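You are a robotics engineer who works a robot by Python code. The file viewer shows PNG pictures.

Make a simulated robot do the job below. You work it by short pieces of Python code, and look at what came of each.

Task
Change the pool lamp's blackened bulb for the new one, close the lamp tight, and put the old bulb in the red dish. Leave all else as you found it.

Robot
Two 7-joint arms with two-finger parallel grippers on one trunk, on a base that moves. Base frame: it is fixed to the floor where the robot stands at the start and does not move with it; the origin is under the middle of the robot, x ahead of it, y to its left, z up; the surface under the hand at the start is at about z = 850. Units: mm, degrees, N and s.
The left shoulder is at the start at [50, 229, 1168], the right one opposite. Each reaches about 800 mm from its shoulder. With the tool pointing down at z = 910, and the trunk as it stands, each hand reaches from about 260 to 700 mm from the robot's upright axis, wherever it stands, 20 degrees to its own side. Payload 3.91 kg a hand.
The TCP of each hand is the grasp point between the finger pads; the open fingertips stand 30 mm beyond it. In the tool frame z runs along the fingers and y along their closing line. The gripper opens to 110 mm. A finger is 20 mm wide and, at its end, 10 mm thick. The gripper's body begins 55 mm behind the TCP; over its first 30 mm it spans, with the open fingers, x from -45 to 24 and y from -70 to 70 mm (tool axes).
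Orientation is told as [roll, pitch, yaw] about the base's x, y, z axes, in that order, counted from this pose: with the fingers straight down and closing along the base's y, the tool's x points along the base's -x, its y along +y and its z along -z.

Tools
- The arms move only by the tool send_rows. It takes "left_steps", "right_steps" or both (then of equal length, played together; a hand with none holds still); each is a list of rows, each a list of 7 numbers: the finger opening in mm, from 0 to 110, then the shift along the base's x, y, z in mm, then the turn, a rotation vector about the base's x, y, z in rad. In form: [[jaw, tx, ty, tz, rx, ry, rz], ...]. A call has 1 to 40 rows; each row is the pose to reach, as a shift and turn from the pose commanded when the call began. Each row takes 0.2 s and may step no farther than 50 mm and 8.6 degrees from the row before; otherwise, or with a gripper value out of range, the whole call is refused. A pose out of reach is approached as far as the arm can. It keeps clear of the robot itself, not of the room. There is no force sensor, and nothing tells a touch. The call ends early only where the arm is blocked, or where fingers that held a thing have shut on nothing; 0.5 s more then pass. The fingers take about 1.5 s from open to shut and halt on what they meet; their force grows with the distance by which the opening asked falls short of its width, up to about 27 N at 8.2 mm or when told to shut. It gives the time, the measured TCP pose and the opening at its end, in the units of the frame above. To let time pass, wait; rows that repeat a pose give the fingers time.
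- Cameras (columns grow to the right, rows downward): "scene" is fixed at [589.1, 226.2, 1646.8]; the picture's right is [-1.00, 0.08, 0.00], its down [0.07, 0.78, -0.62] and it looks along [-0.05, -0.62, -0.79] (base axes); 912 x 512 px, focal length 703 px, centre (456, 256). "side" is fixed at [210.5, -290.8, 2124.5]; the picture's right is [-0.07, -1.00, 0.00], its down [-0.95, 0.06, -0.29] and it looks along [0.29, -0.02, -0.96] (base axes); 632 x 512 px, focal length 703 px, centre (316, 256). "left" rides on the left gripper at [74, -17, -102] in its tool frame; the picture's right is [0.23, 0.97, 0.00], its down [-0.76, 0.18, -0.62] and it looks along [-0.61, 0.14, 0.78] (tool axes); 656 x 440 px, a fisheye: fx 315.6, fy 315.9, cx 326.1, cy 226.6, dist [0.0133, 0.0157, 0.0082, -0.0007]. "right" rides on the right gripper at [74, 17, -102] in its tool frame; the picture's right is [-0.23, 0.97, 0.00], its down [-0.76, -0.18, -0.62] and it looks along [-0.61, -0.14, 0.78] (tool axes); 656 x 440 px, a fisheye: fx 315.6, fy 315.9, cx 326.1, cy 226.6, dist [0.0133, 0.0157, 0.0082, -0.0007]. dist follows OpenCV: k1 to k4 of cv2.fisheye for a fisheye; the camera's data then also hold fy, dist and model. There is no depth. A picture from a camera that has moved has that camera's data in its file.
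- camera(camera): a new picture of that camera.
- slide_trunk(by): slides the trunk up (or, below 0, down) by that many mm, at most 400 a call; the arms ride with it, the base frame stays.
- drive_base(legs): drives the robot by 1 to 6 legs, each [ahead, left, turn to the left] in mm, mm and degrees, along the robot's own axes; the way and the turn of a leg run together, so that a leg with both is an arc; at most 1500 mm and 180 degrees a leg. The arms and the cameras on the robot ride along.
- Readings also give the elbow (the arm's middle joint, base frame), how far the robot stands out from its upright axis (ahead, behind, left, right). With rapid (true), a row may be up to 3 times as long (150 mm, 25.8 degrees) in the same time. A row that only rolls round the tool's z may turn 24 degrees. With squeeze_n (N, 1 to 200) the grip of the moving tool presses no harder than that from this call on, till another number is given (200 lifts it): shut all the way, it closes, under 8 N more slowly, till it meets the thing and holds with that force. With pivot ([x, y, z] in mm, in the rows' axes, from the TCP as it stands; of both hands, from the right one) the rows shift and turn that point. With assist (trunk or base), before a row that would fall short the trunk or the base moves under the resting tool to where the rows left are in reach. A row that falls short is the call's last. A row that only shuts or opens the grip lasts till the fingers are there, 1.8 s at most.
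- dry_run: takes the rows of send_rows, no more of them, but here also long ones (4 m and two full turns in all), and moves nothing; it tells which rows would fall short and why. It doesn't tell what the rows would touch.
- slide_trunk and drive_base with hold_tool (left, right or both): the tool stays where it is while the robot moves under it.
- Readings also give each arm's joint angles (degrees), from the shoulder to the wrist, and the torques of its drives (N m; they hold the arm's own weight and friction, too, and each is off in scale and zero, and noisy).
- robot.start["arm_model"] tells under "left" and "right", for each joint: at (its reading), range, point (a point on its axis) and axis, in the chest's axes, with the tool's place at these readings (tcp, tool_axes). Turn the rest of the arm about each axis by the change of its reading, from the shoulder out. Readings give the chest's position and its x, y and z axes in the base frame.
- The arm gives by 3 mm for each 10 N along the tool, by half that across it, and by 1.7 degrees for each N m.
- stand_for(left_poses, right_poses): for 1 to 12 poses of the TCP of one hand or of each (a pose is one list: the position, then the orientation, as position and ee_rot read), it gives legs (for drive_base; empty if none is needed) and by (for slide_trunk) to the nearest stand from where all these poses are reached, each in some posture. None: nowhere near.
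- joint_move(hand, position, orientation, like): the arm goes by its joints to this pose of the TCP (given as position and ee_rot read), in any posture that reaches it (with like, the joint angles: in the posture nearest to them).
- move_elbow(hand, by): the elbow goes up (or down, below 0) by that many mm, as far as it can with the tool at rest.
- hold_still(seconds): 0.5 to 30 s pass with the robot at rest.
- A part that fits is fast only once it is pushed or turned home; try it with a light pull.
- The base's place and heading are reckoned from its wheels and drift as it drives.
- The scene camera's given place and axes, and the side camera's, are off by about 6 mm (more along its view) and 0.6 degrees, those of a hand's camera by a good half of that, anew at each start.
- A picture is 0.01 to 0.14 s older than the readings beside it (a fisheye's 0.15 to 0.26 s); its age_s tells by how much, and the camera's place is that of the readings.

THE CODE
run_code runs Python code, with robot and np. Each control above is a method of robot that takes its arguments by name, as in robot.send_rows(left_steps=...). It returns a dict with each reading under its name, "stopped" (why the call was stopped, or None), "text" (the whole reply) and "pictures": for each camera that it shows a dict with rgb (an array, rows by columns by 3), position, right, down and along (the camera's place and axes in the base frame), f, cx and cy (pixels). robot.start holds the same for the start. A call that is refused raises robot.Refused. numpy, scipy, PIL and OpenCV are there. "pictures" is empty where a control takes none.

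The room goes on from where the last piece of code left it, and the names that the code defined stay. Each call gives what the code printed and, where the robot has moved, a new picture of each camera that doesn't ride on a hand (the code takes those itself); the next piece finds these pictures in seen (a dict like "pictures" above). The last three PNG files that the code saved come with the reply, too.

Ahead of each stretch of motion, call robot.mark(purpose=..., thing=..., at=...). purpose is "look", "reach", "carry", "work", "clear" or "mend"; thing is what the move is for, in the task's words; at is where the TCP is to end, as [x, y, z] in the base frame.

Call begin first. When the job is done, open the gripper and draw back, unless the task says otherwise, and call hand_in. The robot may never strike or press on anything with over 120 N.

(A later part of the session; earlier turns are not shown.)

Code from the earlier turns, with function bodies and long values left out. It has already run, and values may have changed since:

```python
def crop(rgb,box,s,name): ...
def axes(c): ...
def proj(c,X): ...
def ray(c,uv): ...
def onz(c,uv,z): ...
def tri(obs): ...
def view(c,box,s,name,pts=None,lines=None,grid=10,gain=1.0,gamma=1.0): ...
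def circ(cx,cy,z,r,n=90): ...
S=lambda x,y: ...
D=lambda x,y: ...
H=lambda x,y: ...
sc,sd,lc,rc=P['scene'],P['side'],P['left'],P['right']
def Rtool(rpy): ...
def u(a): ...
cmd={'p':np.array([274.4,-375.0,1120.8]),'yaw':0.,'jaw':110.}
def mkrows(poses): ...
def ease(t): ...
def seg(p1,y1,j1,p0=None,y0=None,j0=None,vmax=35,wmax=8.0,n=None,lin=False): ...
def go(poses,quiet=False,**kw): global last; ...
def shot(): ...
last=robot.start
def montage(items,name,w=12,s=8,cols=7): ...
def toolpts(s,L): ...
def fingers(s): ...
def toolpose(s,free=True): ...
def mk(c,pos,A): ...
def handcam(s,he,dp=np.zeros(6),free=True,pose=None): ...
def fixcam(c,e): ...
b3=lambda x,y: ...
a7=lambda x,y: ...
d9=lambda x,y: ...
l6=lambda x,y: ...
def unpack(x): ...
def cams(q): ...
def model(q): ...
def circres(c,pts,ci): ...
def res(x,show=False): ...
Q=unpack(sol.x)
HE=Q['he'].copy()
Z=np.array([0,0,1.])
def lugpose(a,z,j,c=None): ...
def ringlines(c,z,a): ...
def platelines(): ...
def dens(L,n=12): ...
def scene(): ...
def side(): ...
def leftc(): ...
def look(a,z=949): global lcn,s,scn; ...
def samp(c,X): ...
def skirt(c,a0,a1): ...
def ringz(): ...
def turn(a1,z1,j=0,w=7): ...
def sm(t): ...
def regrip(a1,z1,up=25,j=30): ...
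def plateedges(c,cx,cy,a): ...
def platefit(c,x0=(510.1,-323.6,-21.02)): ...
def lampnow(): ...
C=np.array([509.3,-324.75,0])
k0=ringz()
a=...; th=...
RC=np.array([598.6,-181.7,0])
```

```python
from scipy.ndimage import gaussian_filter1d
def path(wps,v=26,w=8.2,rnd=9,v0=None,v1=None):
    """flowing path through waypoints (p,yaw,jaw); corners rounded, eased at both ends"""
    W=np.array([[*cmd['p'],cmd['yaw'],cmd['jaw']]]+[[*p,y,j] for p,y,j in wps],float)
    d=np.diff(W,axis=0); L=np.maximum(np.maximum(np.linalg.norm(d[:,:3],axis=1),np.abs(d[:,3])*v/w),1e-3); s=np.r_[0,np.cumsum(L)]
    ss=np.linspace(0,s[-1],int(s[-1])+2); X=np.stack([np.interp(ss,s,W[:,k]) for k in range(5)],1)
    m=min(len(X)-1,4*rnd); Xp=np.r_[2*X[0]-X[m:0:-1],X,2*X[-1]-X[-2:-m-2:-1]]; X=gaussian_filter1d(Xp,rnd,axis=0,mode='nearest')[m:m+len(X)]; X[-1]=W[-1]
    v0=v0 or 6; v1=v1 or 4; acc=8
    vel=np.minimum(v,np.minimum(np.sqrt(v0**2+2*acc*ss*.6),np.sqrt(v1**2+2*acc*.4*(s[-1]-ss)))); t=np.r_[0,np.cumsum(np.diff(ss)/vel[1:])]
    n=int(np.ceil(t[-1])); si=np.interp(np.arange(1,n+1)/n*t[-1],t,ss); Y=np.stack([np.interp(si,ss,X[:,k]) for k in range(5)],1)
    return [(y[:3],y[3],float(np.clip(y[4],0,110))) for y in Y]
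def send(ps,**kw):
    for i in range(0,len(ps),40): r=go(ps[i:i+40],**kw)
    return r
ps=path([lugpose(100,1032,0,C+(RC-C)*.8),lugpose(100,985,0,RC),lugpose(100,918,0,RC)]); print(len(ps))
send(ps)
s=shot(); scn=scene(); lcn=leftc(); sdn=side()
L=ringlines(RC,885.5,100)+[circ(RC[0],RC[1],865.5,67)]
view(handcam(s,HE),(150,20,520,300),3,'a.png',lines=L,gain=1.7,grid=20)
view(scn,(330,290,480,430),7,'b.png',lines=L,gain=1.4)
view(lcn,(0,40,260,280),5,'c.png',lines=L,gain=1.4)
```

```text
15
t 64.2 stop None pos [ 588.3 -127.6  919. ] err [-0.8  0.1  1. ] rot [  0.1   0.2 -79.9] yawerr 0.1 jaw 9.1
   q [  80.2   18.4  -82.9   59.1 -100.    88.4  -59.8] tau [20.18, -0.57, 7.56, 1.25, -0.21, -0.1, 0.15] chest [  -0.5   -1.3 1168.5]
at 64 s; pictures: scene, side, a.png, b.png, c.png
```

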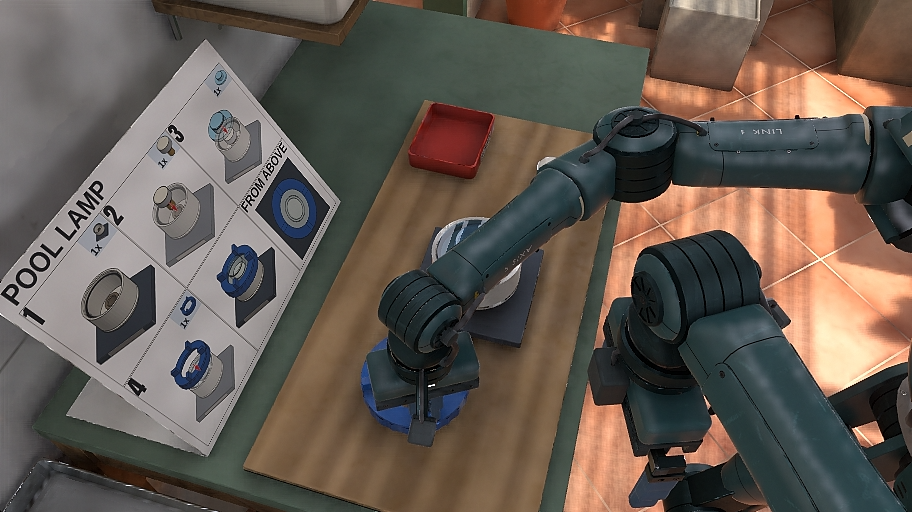

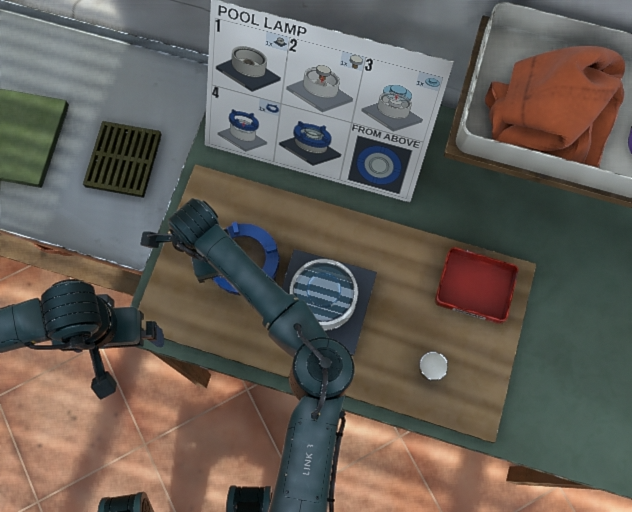

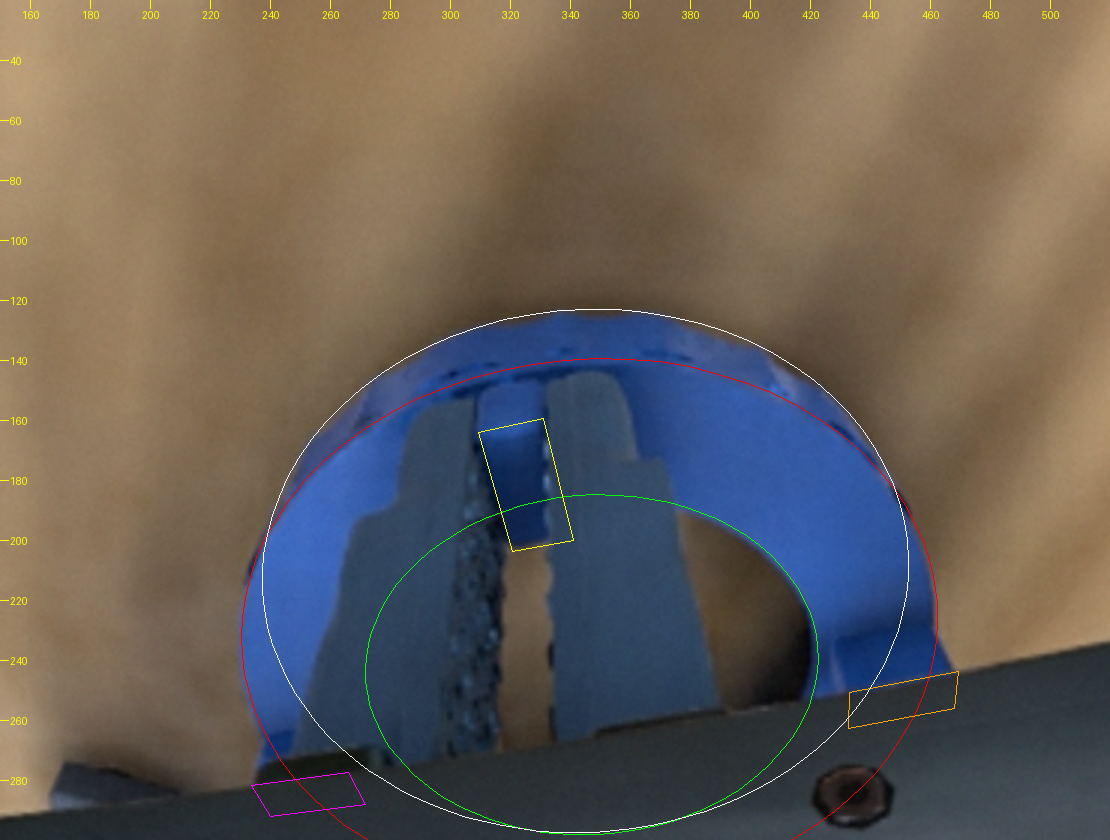

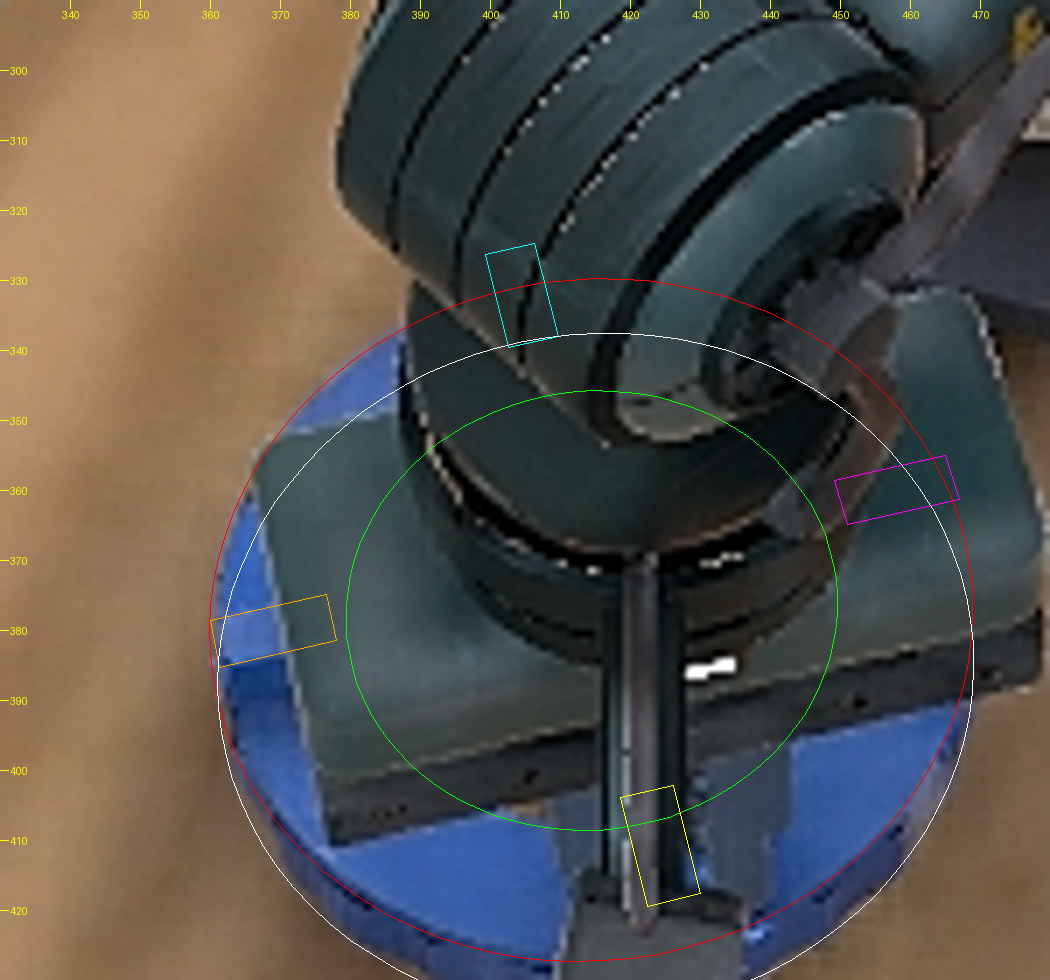

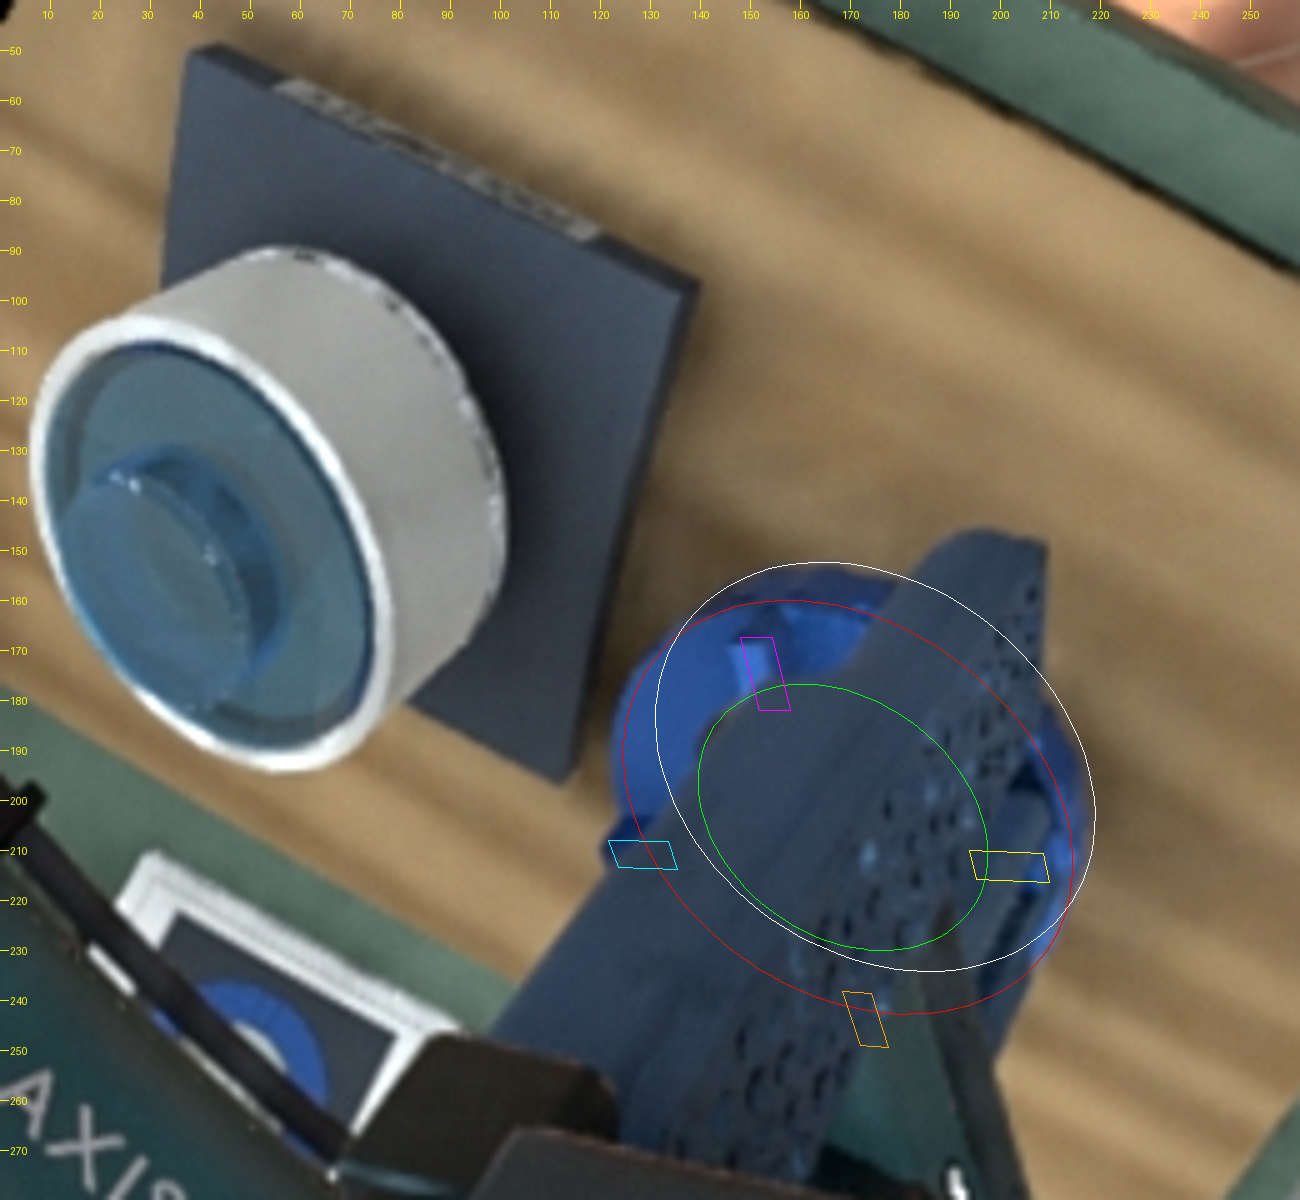

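```python
t_free=last['right_joint torques'][0]
for z in (913,910.5,908):
    r=go(seg(*lugpose(100,z,0,RC),vmax=2,lin=True))
    if r['right_joint torques'][0]<t_free-1.5: break
robot.mark(purpose='clear',thing="pool lamp's ring",at=list(map(float,cmd['p'])))
sr0=shot()
go([lugpose(100,z,30,RC)]); sr=shot()
lcn=leftc(); scn=scene(); sdn=side()
L=[circ(C[0],C[1],941,59),circ(C[0],C[1],941,52.5),circ(C[0],C[1],941,28),circ(C[0],C[1],957,28),circ(C[0],C[1],890,59)]
view(lcn,(0,70,120,210),8,'a.png',lines=L,gain=1.4)
view(sdn,(275,240,375,340),10,'b.png',lines=L,gain=1.4)
view(handcam(sr,HE),(150,20,520,300),3,'c.png',lines=ringlines(RC,882,100),gain=1.7,grid=20)
```

```text
t 65.1 stop None pos [ 588.8 -127.2  913.7] err [-0.3  0.5  0.7] rot [  0.2   0.2 -79.9] yawerr 0.1 jaw 9.1
   q [  79.7   18.1  -83.1   58.7 -100.2   87.8  -59.9] tau [18.65, 0.15, 7.08, 0.98, -0.09, -0.01, 0.1] chest [  -0.6   -1.3 1168.5]
t 65.6 stop None pos [ 590.1 -128.2  913.8] err [ 1.  -0.5  0.8] rot [  0.2   0.2 -79.9] yawerr 0.1 jaw 29.8
   q [  79.7   18.2  -83.1   58.7 -100.2   87.7  -60. ] tau [19.17, -0.4, 6.83, 1.31, 0.0, 0.03, 0.15] chest [  -0.6   -1.3 1168.5]
at 66 s; pictures: scene, side, a.png, b.png, c.png
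```

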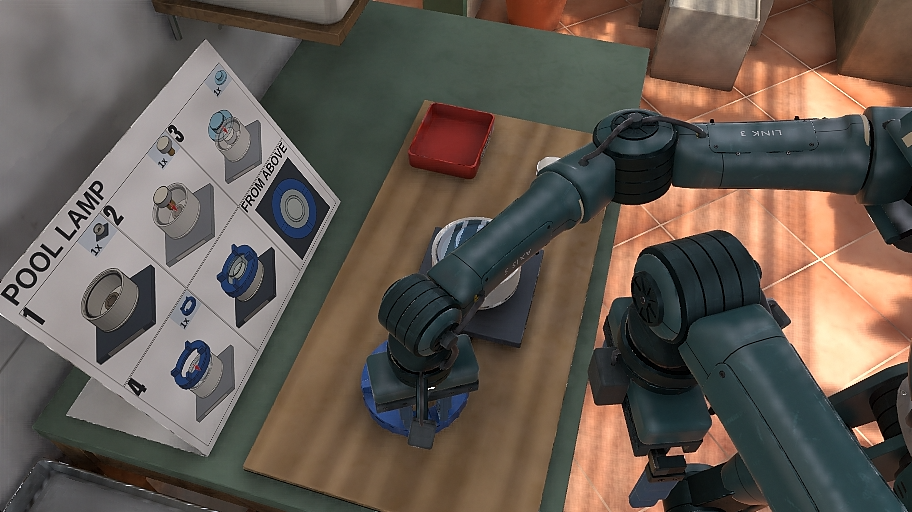

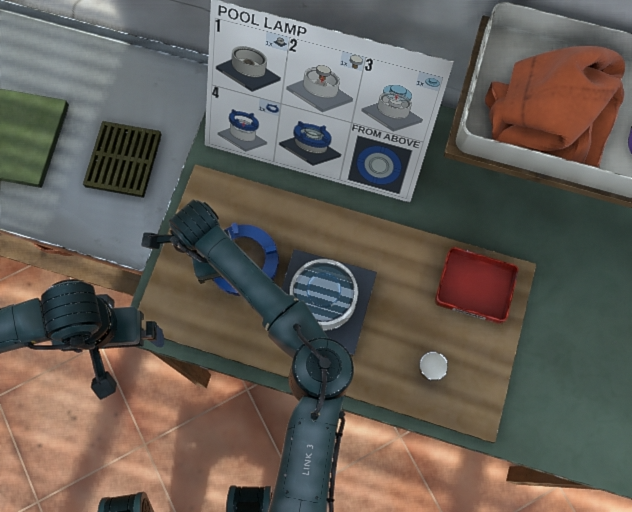

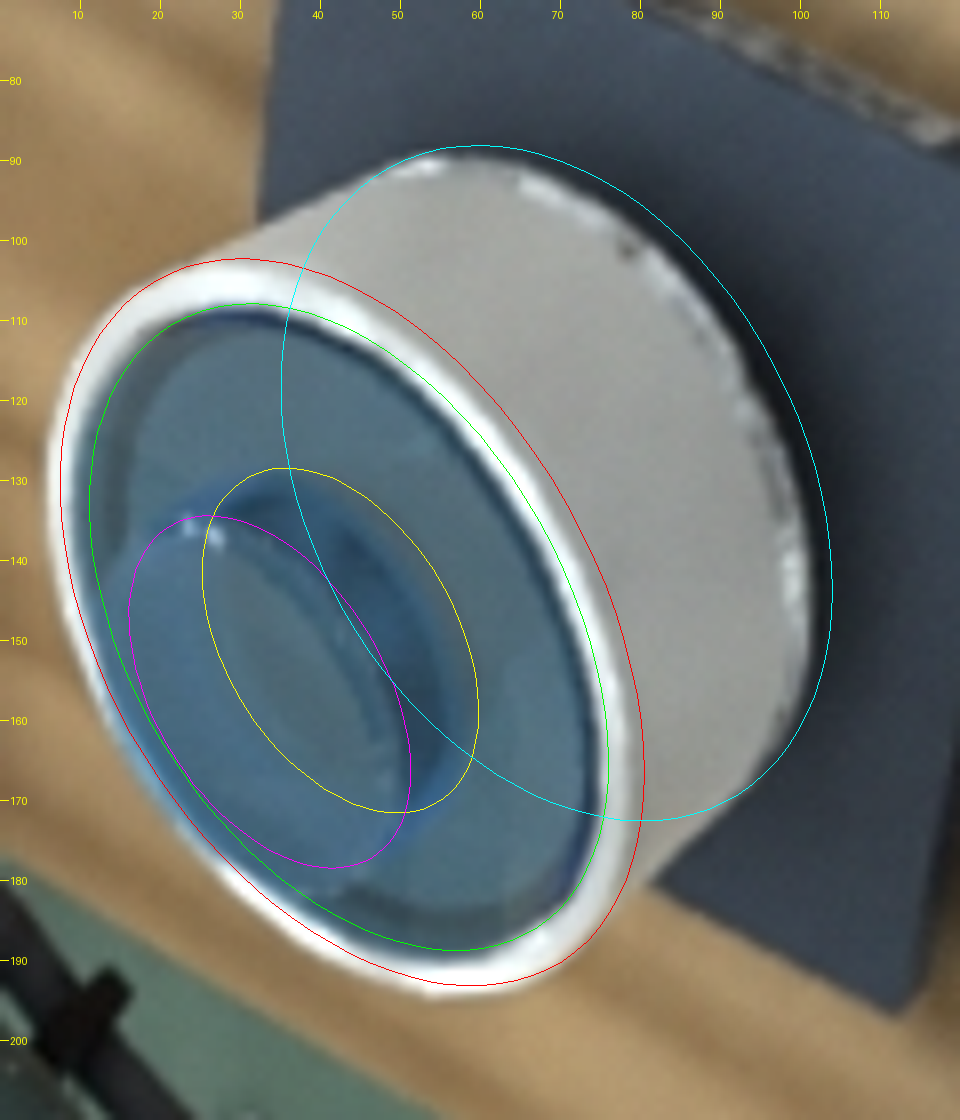

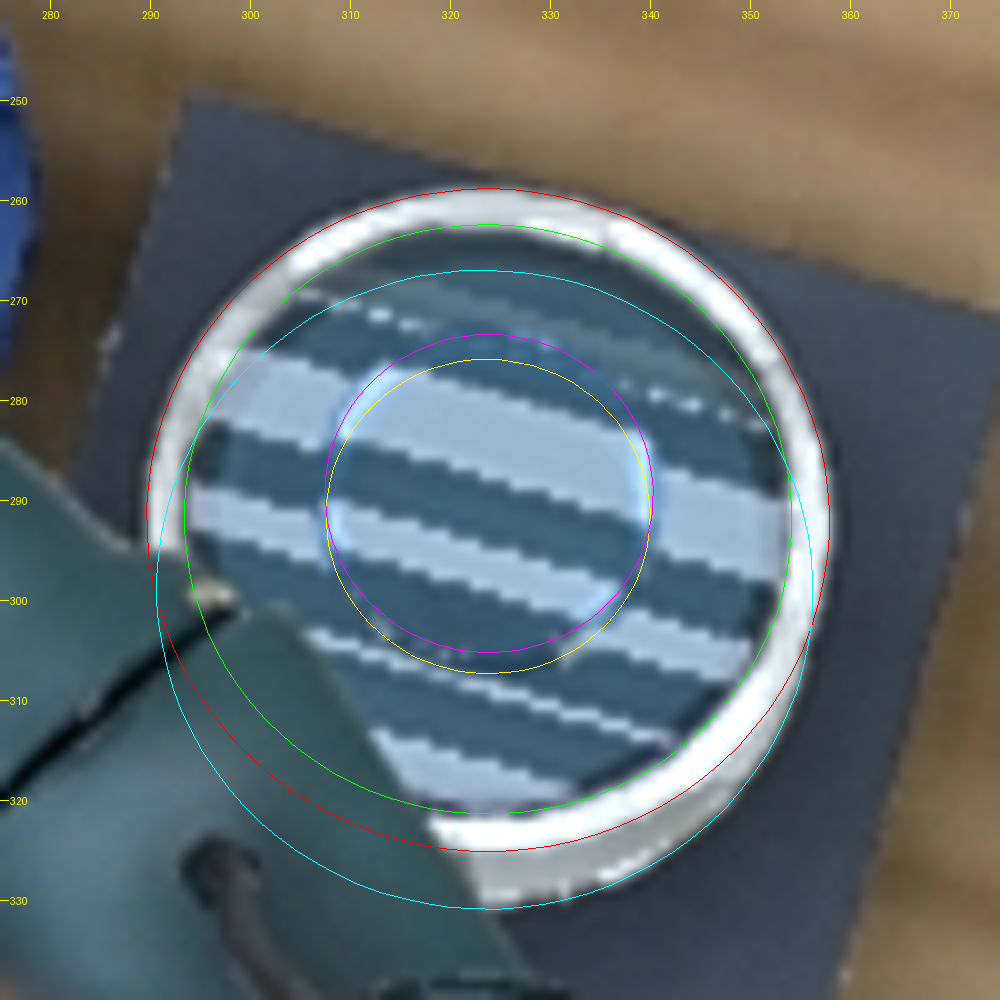

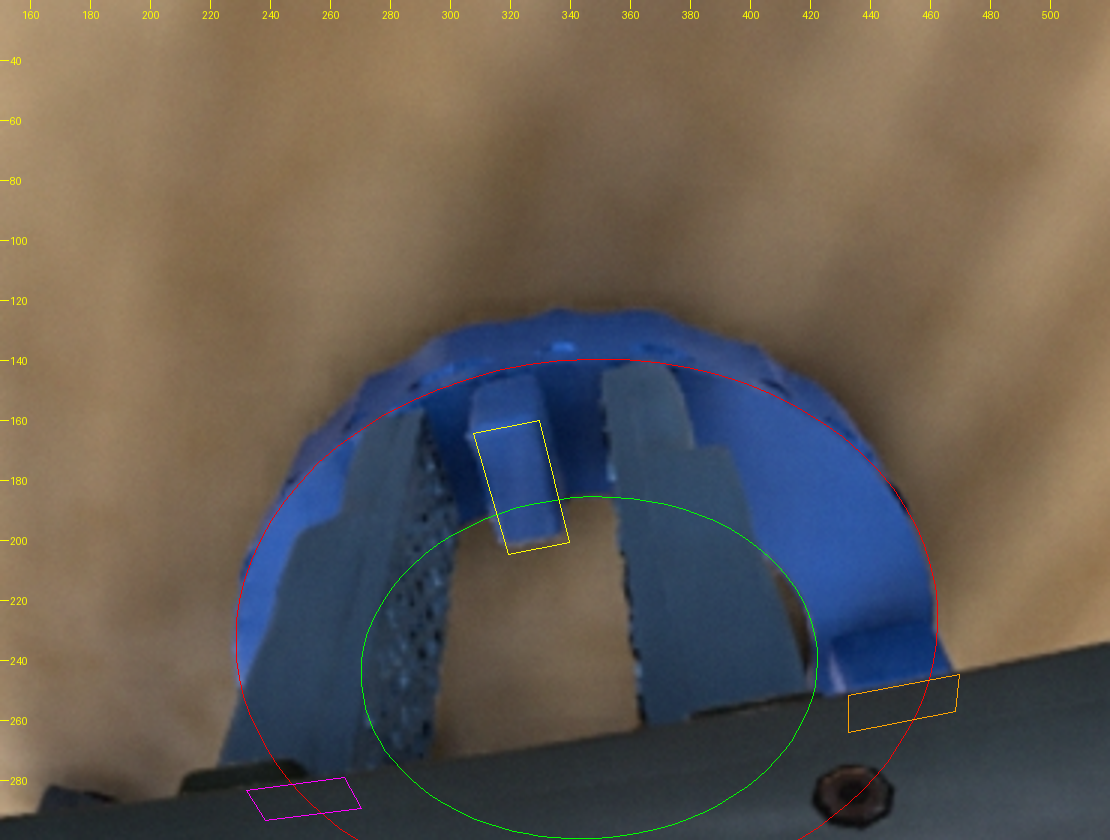

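```python
robot.mark(purpose='reach',thing="pool lamp's lens",at=[509.3,-324.7,977])
p0=cmd['p'].copy()
send(path([(p0+45*Z,-80,40),(p0+(C+p0[2]*Z-p0)*.25+100*Z,-80,60),(C+1022*Z+(p0-C)*[.08,.08,0],-80,76),(C+1005*Z,-80,76)],v=34))
sl=shot(); scn=scene()
L=[circ(C[0],C[1],943,59),circ(C[0],C[1],943,52.5),circ(C[0],C[1],944,28),circ(C[0],C[1],959,28)]
view(handcam(sl,HE),(180,20,470,260),4.5,'a.png',lines=L,gain=1.4,grid=20)
view(scn,(410,170,550,320),7,'b.png',lines=L,gain=1.4)
```

```text
t 69.3 stop None pos [ 509.5 -324.8 1006. ] err [ 0.2 -0.1  1. ] rot [  0.2   0.  -80. ] yawerr 0.0 jaw 76.3
   q [ 84.7  53.9 -77.3  87.1 -93.7  98.  -67.5] tau [14.99, 0.46, 8.77, 0.67, -0.08, -0.03, 0.09] chest [  -0.6   -1.3 1168.5]
at 69 s; pictures: scene, side, a.png, b.png
```

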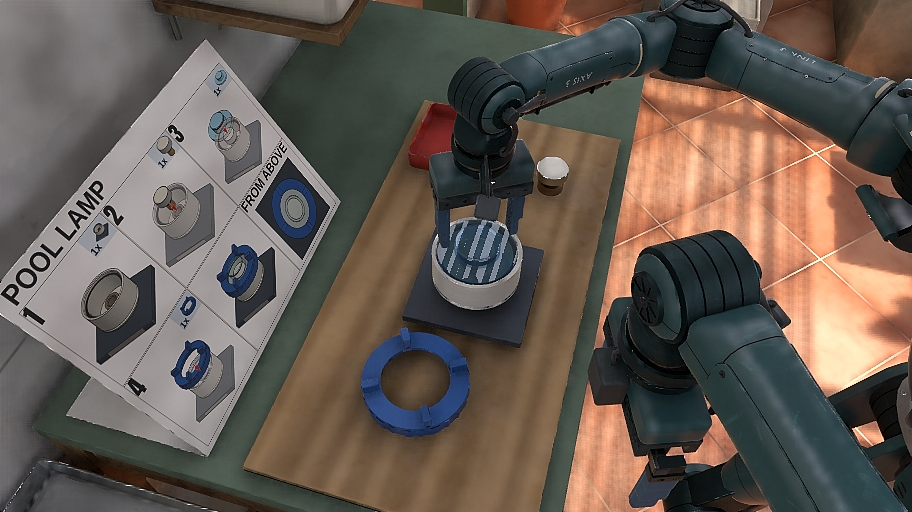

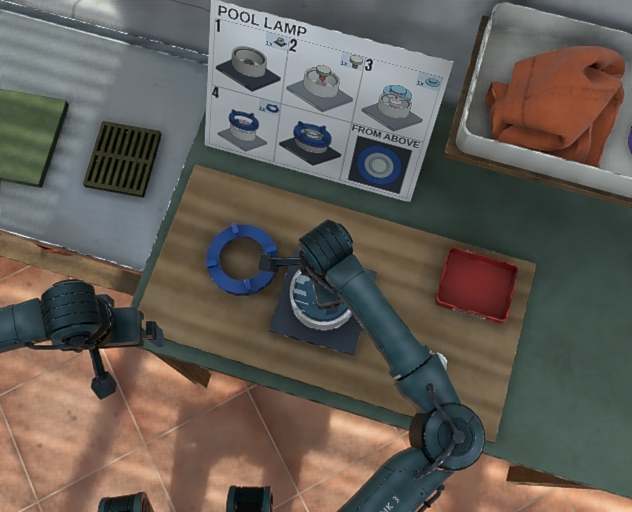

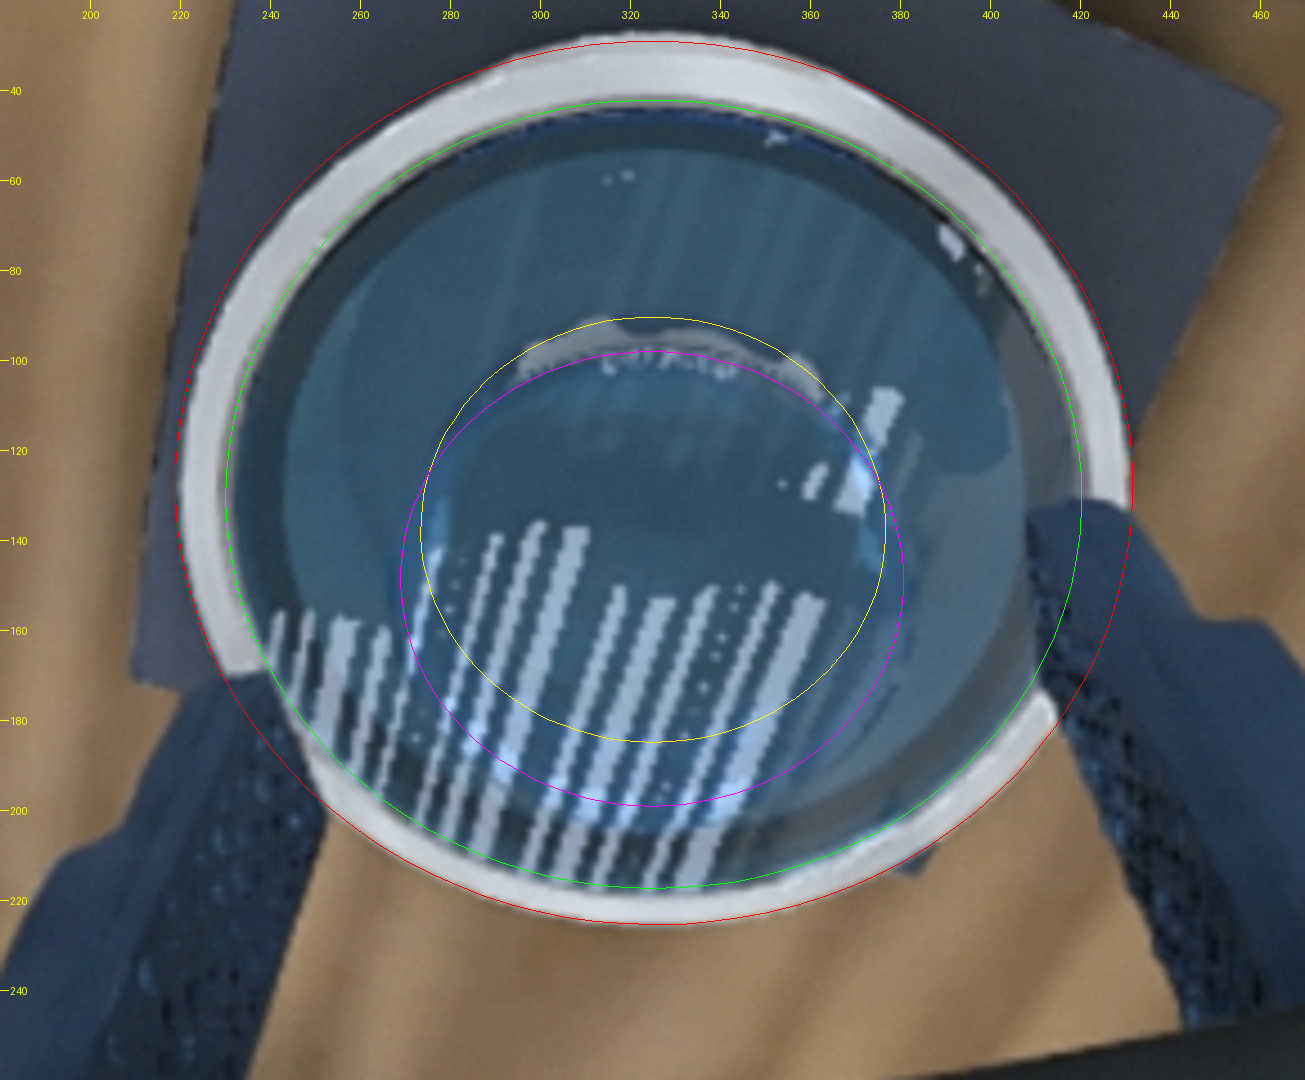

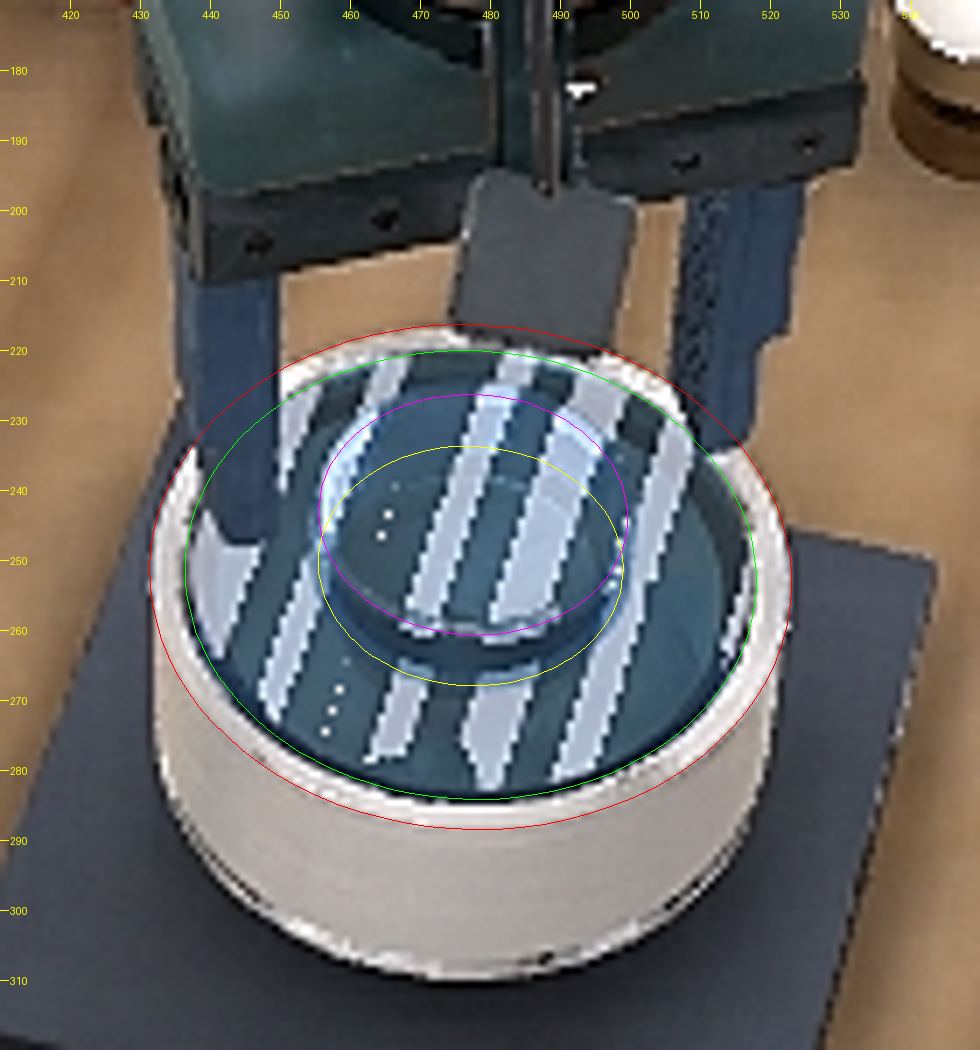

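```python
SC,SD=fixcam(sc,Q['sc']),fixcam(sd,Q['sd']); fF,lF=u(-20),u(70)
dc=[tri([(SC,S(*a)),(SD,D(*b))]) for a,b in (((130,280),(988,88)),((238,57),(1316,184)),((514,110),(1252,455)),((428,347),(908,345)))]
for X,e in dc: print(X,e,round((X-C)@fF),round((X-C)@lF))
DC=np.mean([X for X,e in dc],0); LC=C+5*fF-147*lF; print(DC,LC)
robot.mark(purpose='reach',thing="pool lamp's lens",at=[509.3,-324.7,977])
go(seg(C+977*Z,-80,72,n=4)); sl1=shot()
go([(C+977*Z,-80,0)]); sl2=shot()
robot.mark(purpose='carry',thing="pool lamp's lens",at=[float(LC[0]),float(LC[1]),900])
go([(C+z*Z,-80,0) for z in (978.5,980)]); sl3=shot(); print(lampnow())
for s_,n in((sl1,'a'),(sl2,'b'),(sl3,'c')): view(handcam(s_,HE),(170,20,480,280),3.5,n+'.png',lines=L[:2],gain=1.4,grid=20)
```

```text
[ 589.7 -568.5  889.8] [0.3, 0.3] 159 -202
[ 545.4 -683.5  889.2] [0.3, 0.3] 157 -325
[ 447.2 -645.4  890.4] [0.7, 0.7] 51 -323
[ 492.5 -526.2  893.6] [1.7, 1.7] 53 -195
[ 518.7 -605.9  890.7] [ 463.7 -464.6    0. ]
t 70.6 stop None pos [ 511.1 -323.5  978.5] err [1.8 1.2 1.5] rot [  0.2   0.  -80. ] yawerr 0.0 jaw 73.3
   q [ 83.2  54.3 -80.3  87.4 -94.2  93.8 -67.5] tau [14.63, 0.85, 8.98, 0.75, -0.12, -0.08, 0.14] chest [  -0.6   -1.3 1168.6]
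t 71.6 stop None pos [ 511.2 -323.5  978.3] err [1.9 1.2 1.3] rot [  0.2   0.1 -80. ] yawerr 0.0 jaw 58.4
   q [ 83.2  54.3 -80.3  87.3 -94.2  93.8 -67.5] tau [14.91, 0.38, 8.95, 0.67, 0.0, -0.01, 0.12] chest [  -0.6   -1.3 1168.6]
t 72.3 stop None pos [ 508.3 -325.   979.7] err [-1.  -0.2 -0.3] rot [  0.1   0.  -79.8] yawerr 0.2 jaw 58.4
   q [ 83.3  54.4 -80.1  87.7 -94.1  94.1 -67.4] tau [15.92, 0.85, 9.45, 0.78, -0.04, -0.03, 0.15] chest [  -0.6   -1.3 1168.6]
[ 509.  -325.7  -20.6]
at 72 s; pictures: scene, side, a.png, b.png, c.png
```

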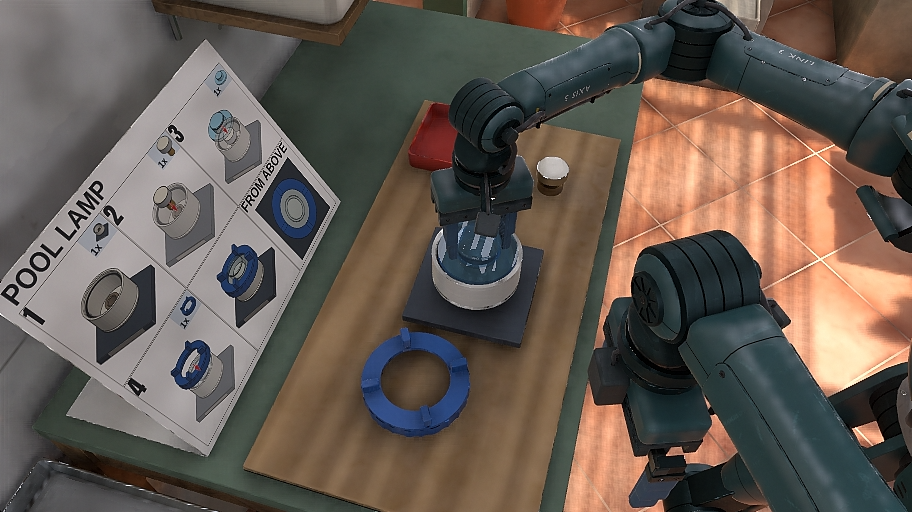

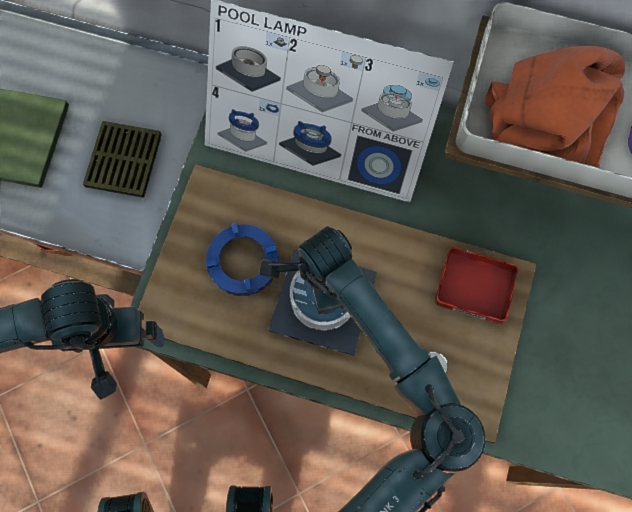

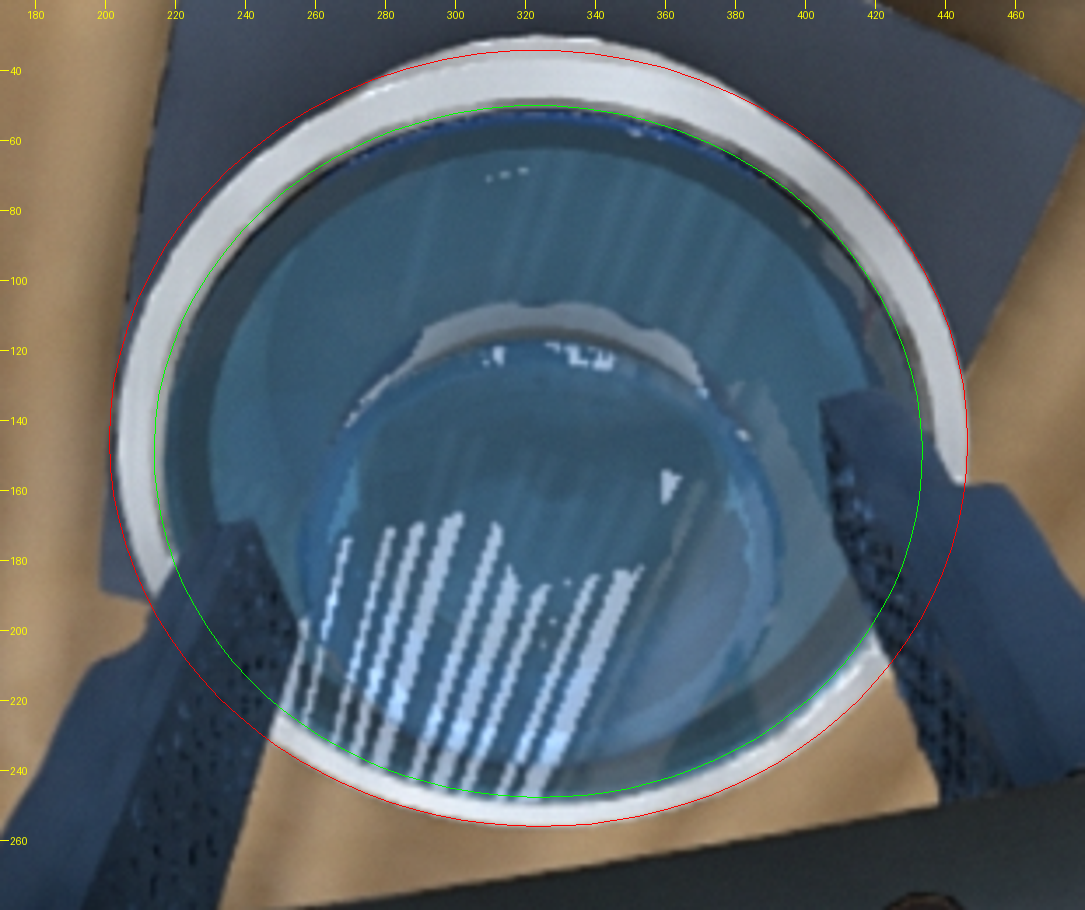

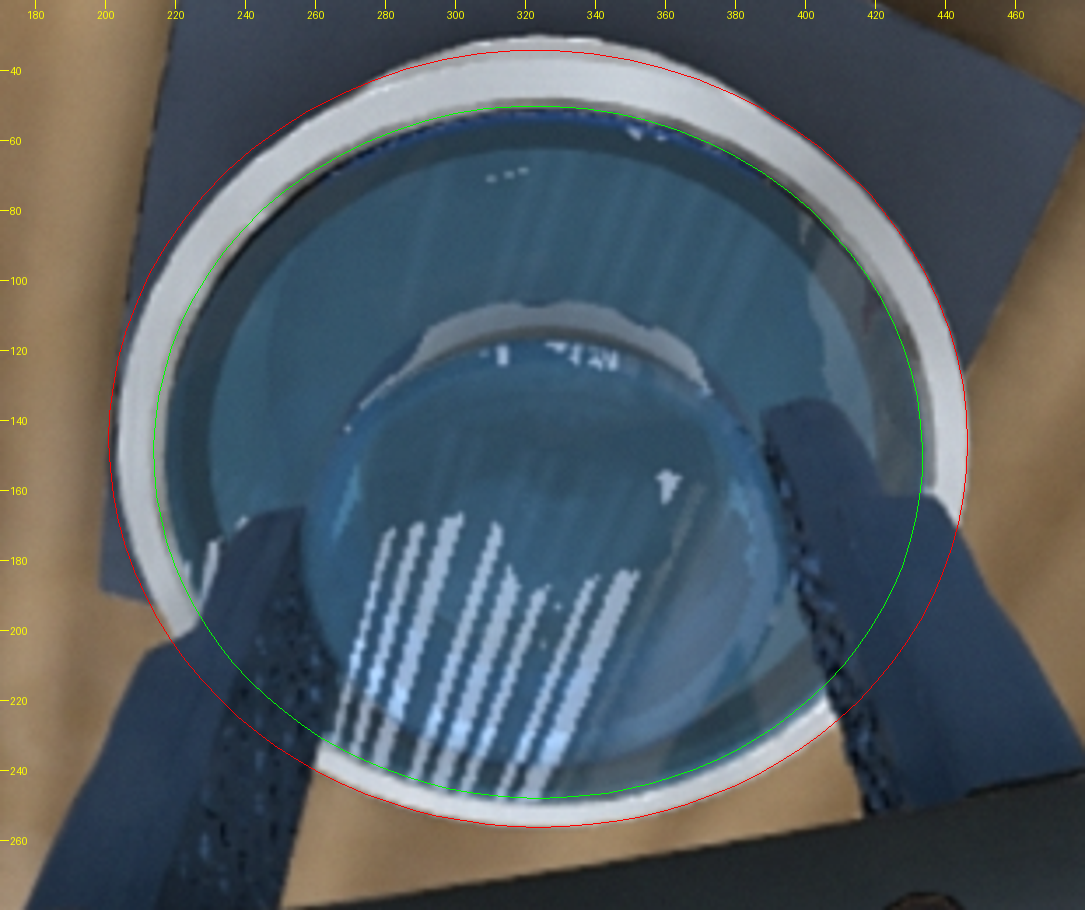

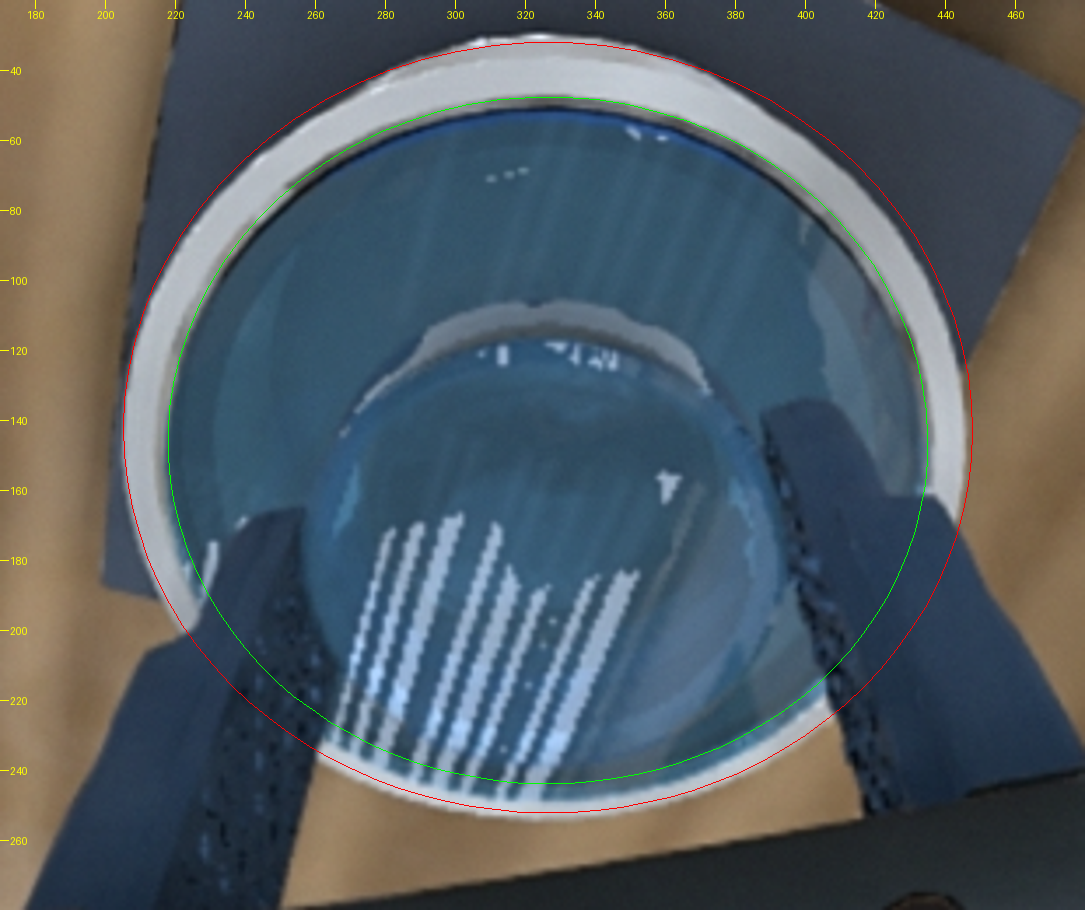

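```python
send(path([(C+1008*Z,-80,0),(C+(LC-C)*.85+1008*Z,-80,0),(LC+965*Z,-80,0),(LC+904*Z,-80,0)],rnd=7,v0=3))
t_free=np.array(last['right_joint torques'])
for z in (899,897,895,893):
    r=go(seg(LC+z*Z,-80,0,vmax=2,lin=True)); d=np.array(r['right_joint torques'])-t_free
    if d[0]+d[2]<-1.8: break
zl_down=z; sl4=shot(); scn=scene(); lcn=leftc()
view(handcam(sl4,HE),(100,0,560,300),3,'a.png',gain=1.4,grid=20)
L=[circ(C[0],C[1],943,59),circ(C[0],C[1],930,24)]
view(scn,(410,150,580,320),7,'b.png',lines=L,gain=1.4)
view(lcn,(0,70,120,210),8,'c.png',lines=L,gain=1.4)
```

```text
t 75.8 stop None pos [ 463.5 -464.4  904.6] err [-0.2  0.2  0.6] rot [  0.2   0.1 -79.9] yawerr 0.1 jaw 58.4
   q [ 72.8  70.2 -80.7  83.8 -95.   82.3 -86.7] tau [12.37, 2.45, 9.18, 0.91, -0.16, -0.07, 0.17] chest [  -0.6   -1.4 1168.6]
t 76.6 stop None pos [ 464.  -465.4  902.5] err [ 0.3 -0.8  3.5] rot [  0.2   0.  -79.8] yawerr 0.2 jaw 58.4
   q [ 72.5  70.1 -80.7  83.4 -95.   81.9 -87. ] tau [9.15, 3.08, 6.99, 1.07, 0.08, 0.16, 0.18] chest [  -0.8   -1.1 1168.7]
at 77 s; pictures: scene, side, a.png, b.png, c.png
```

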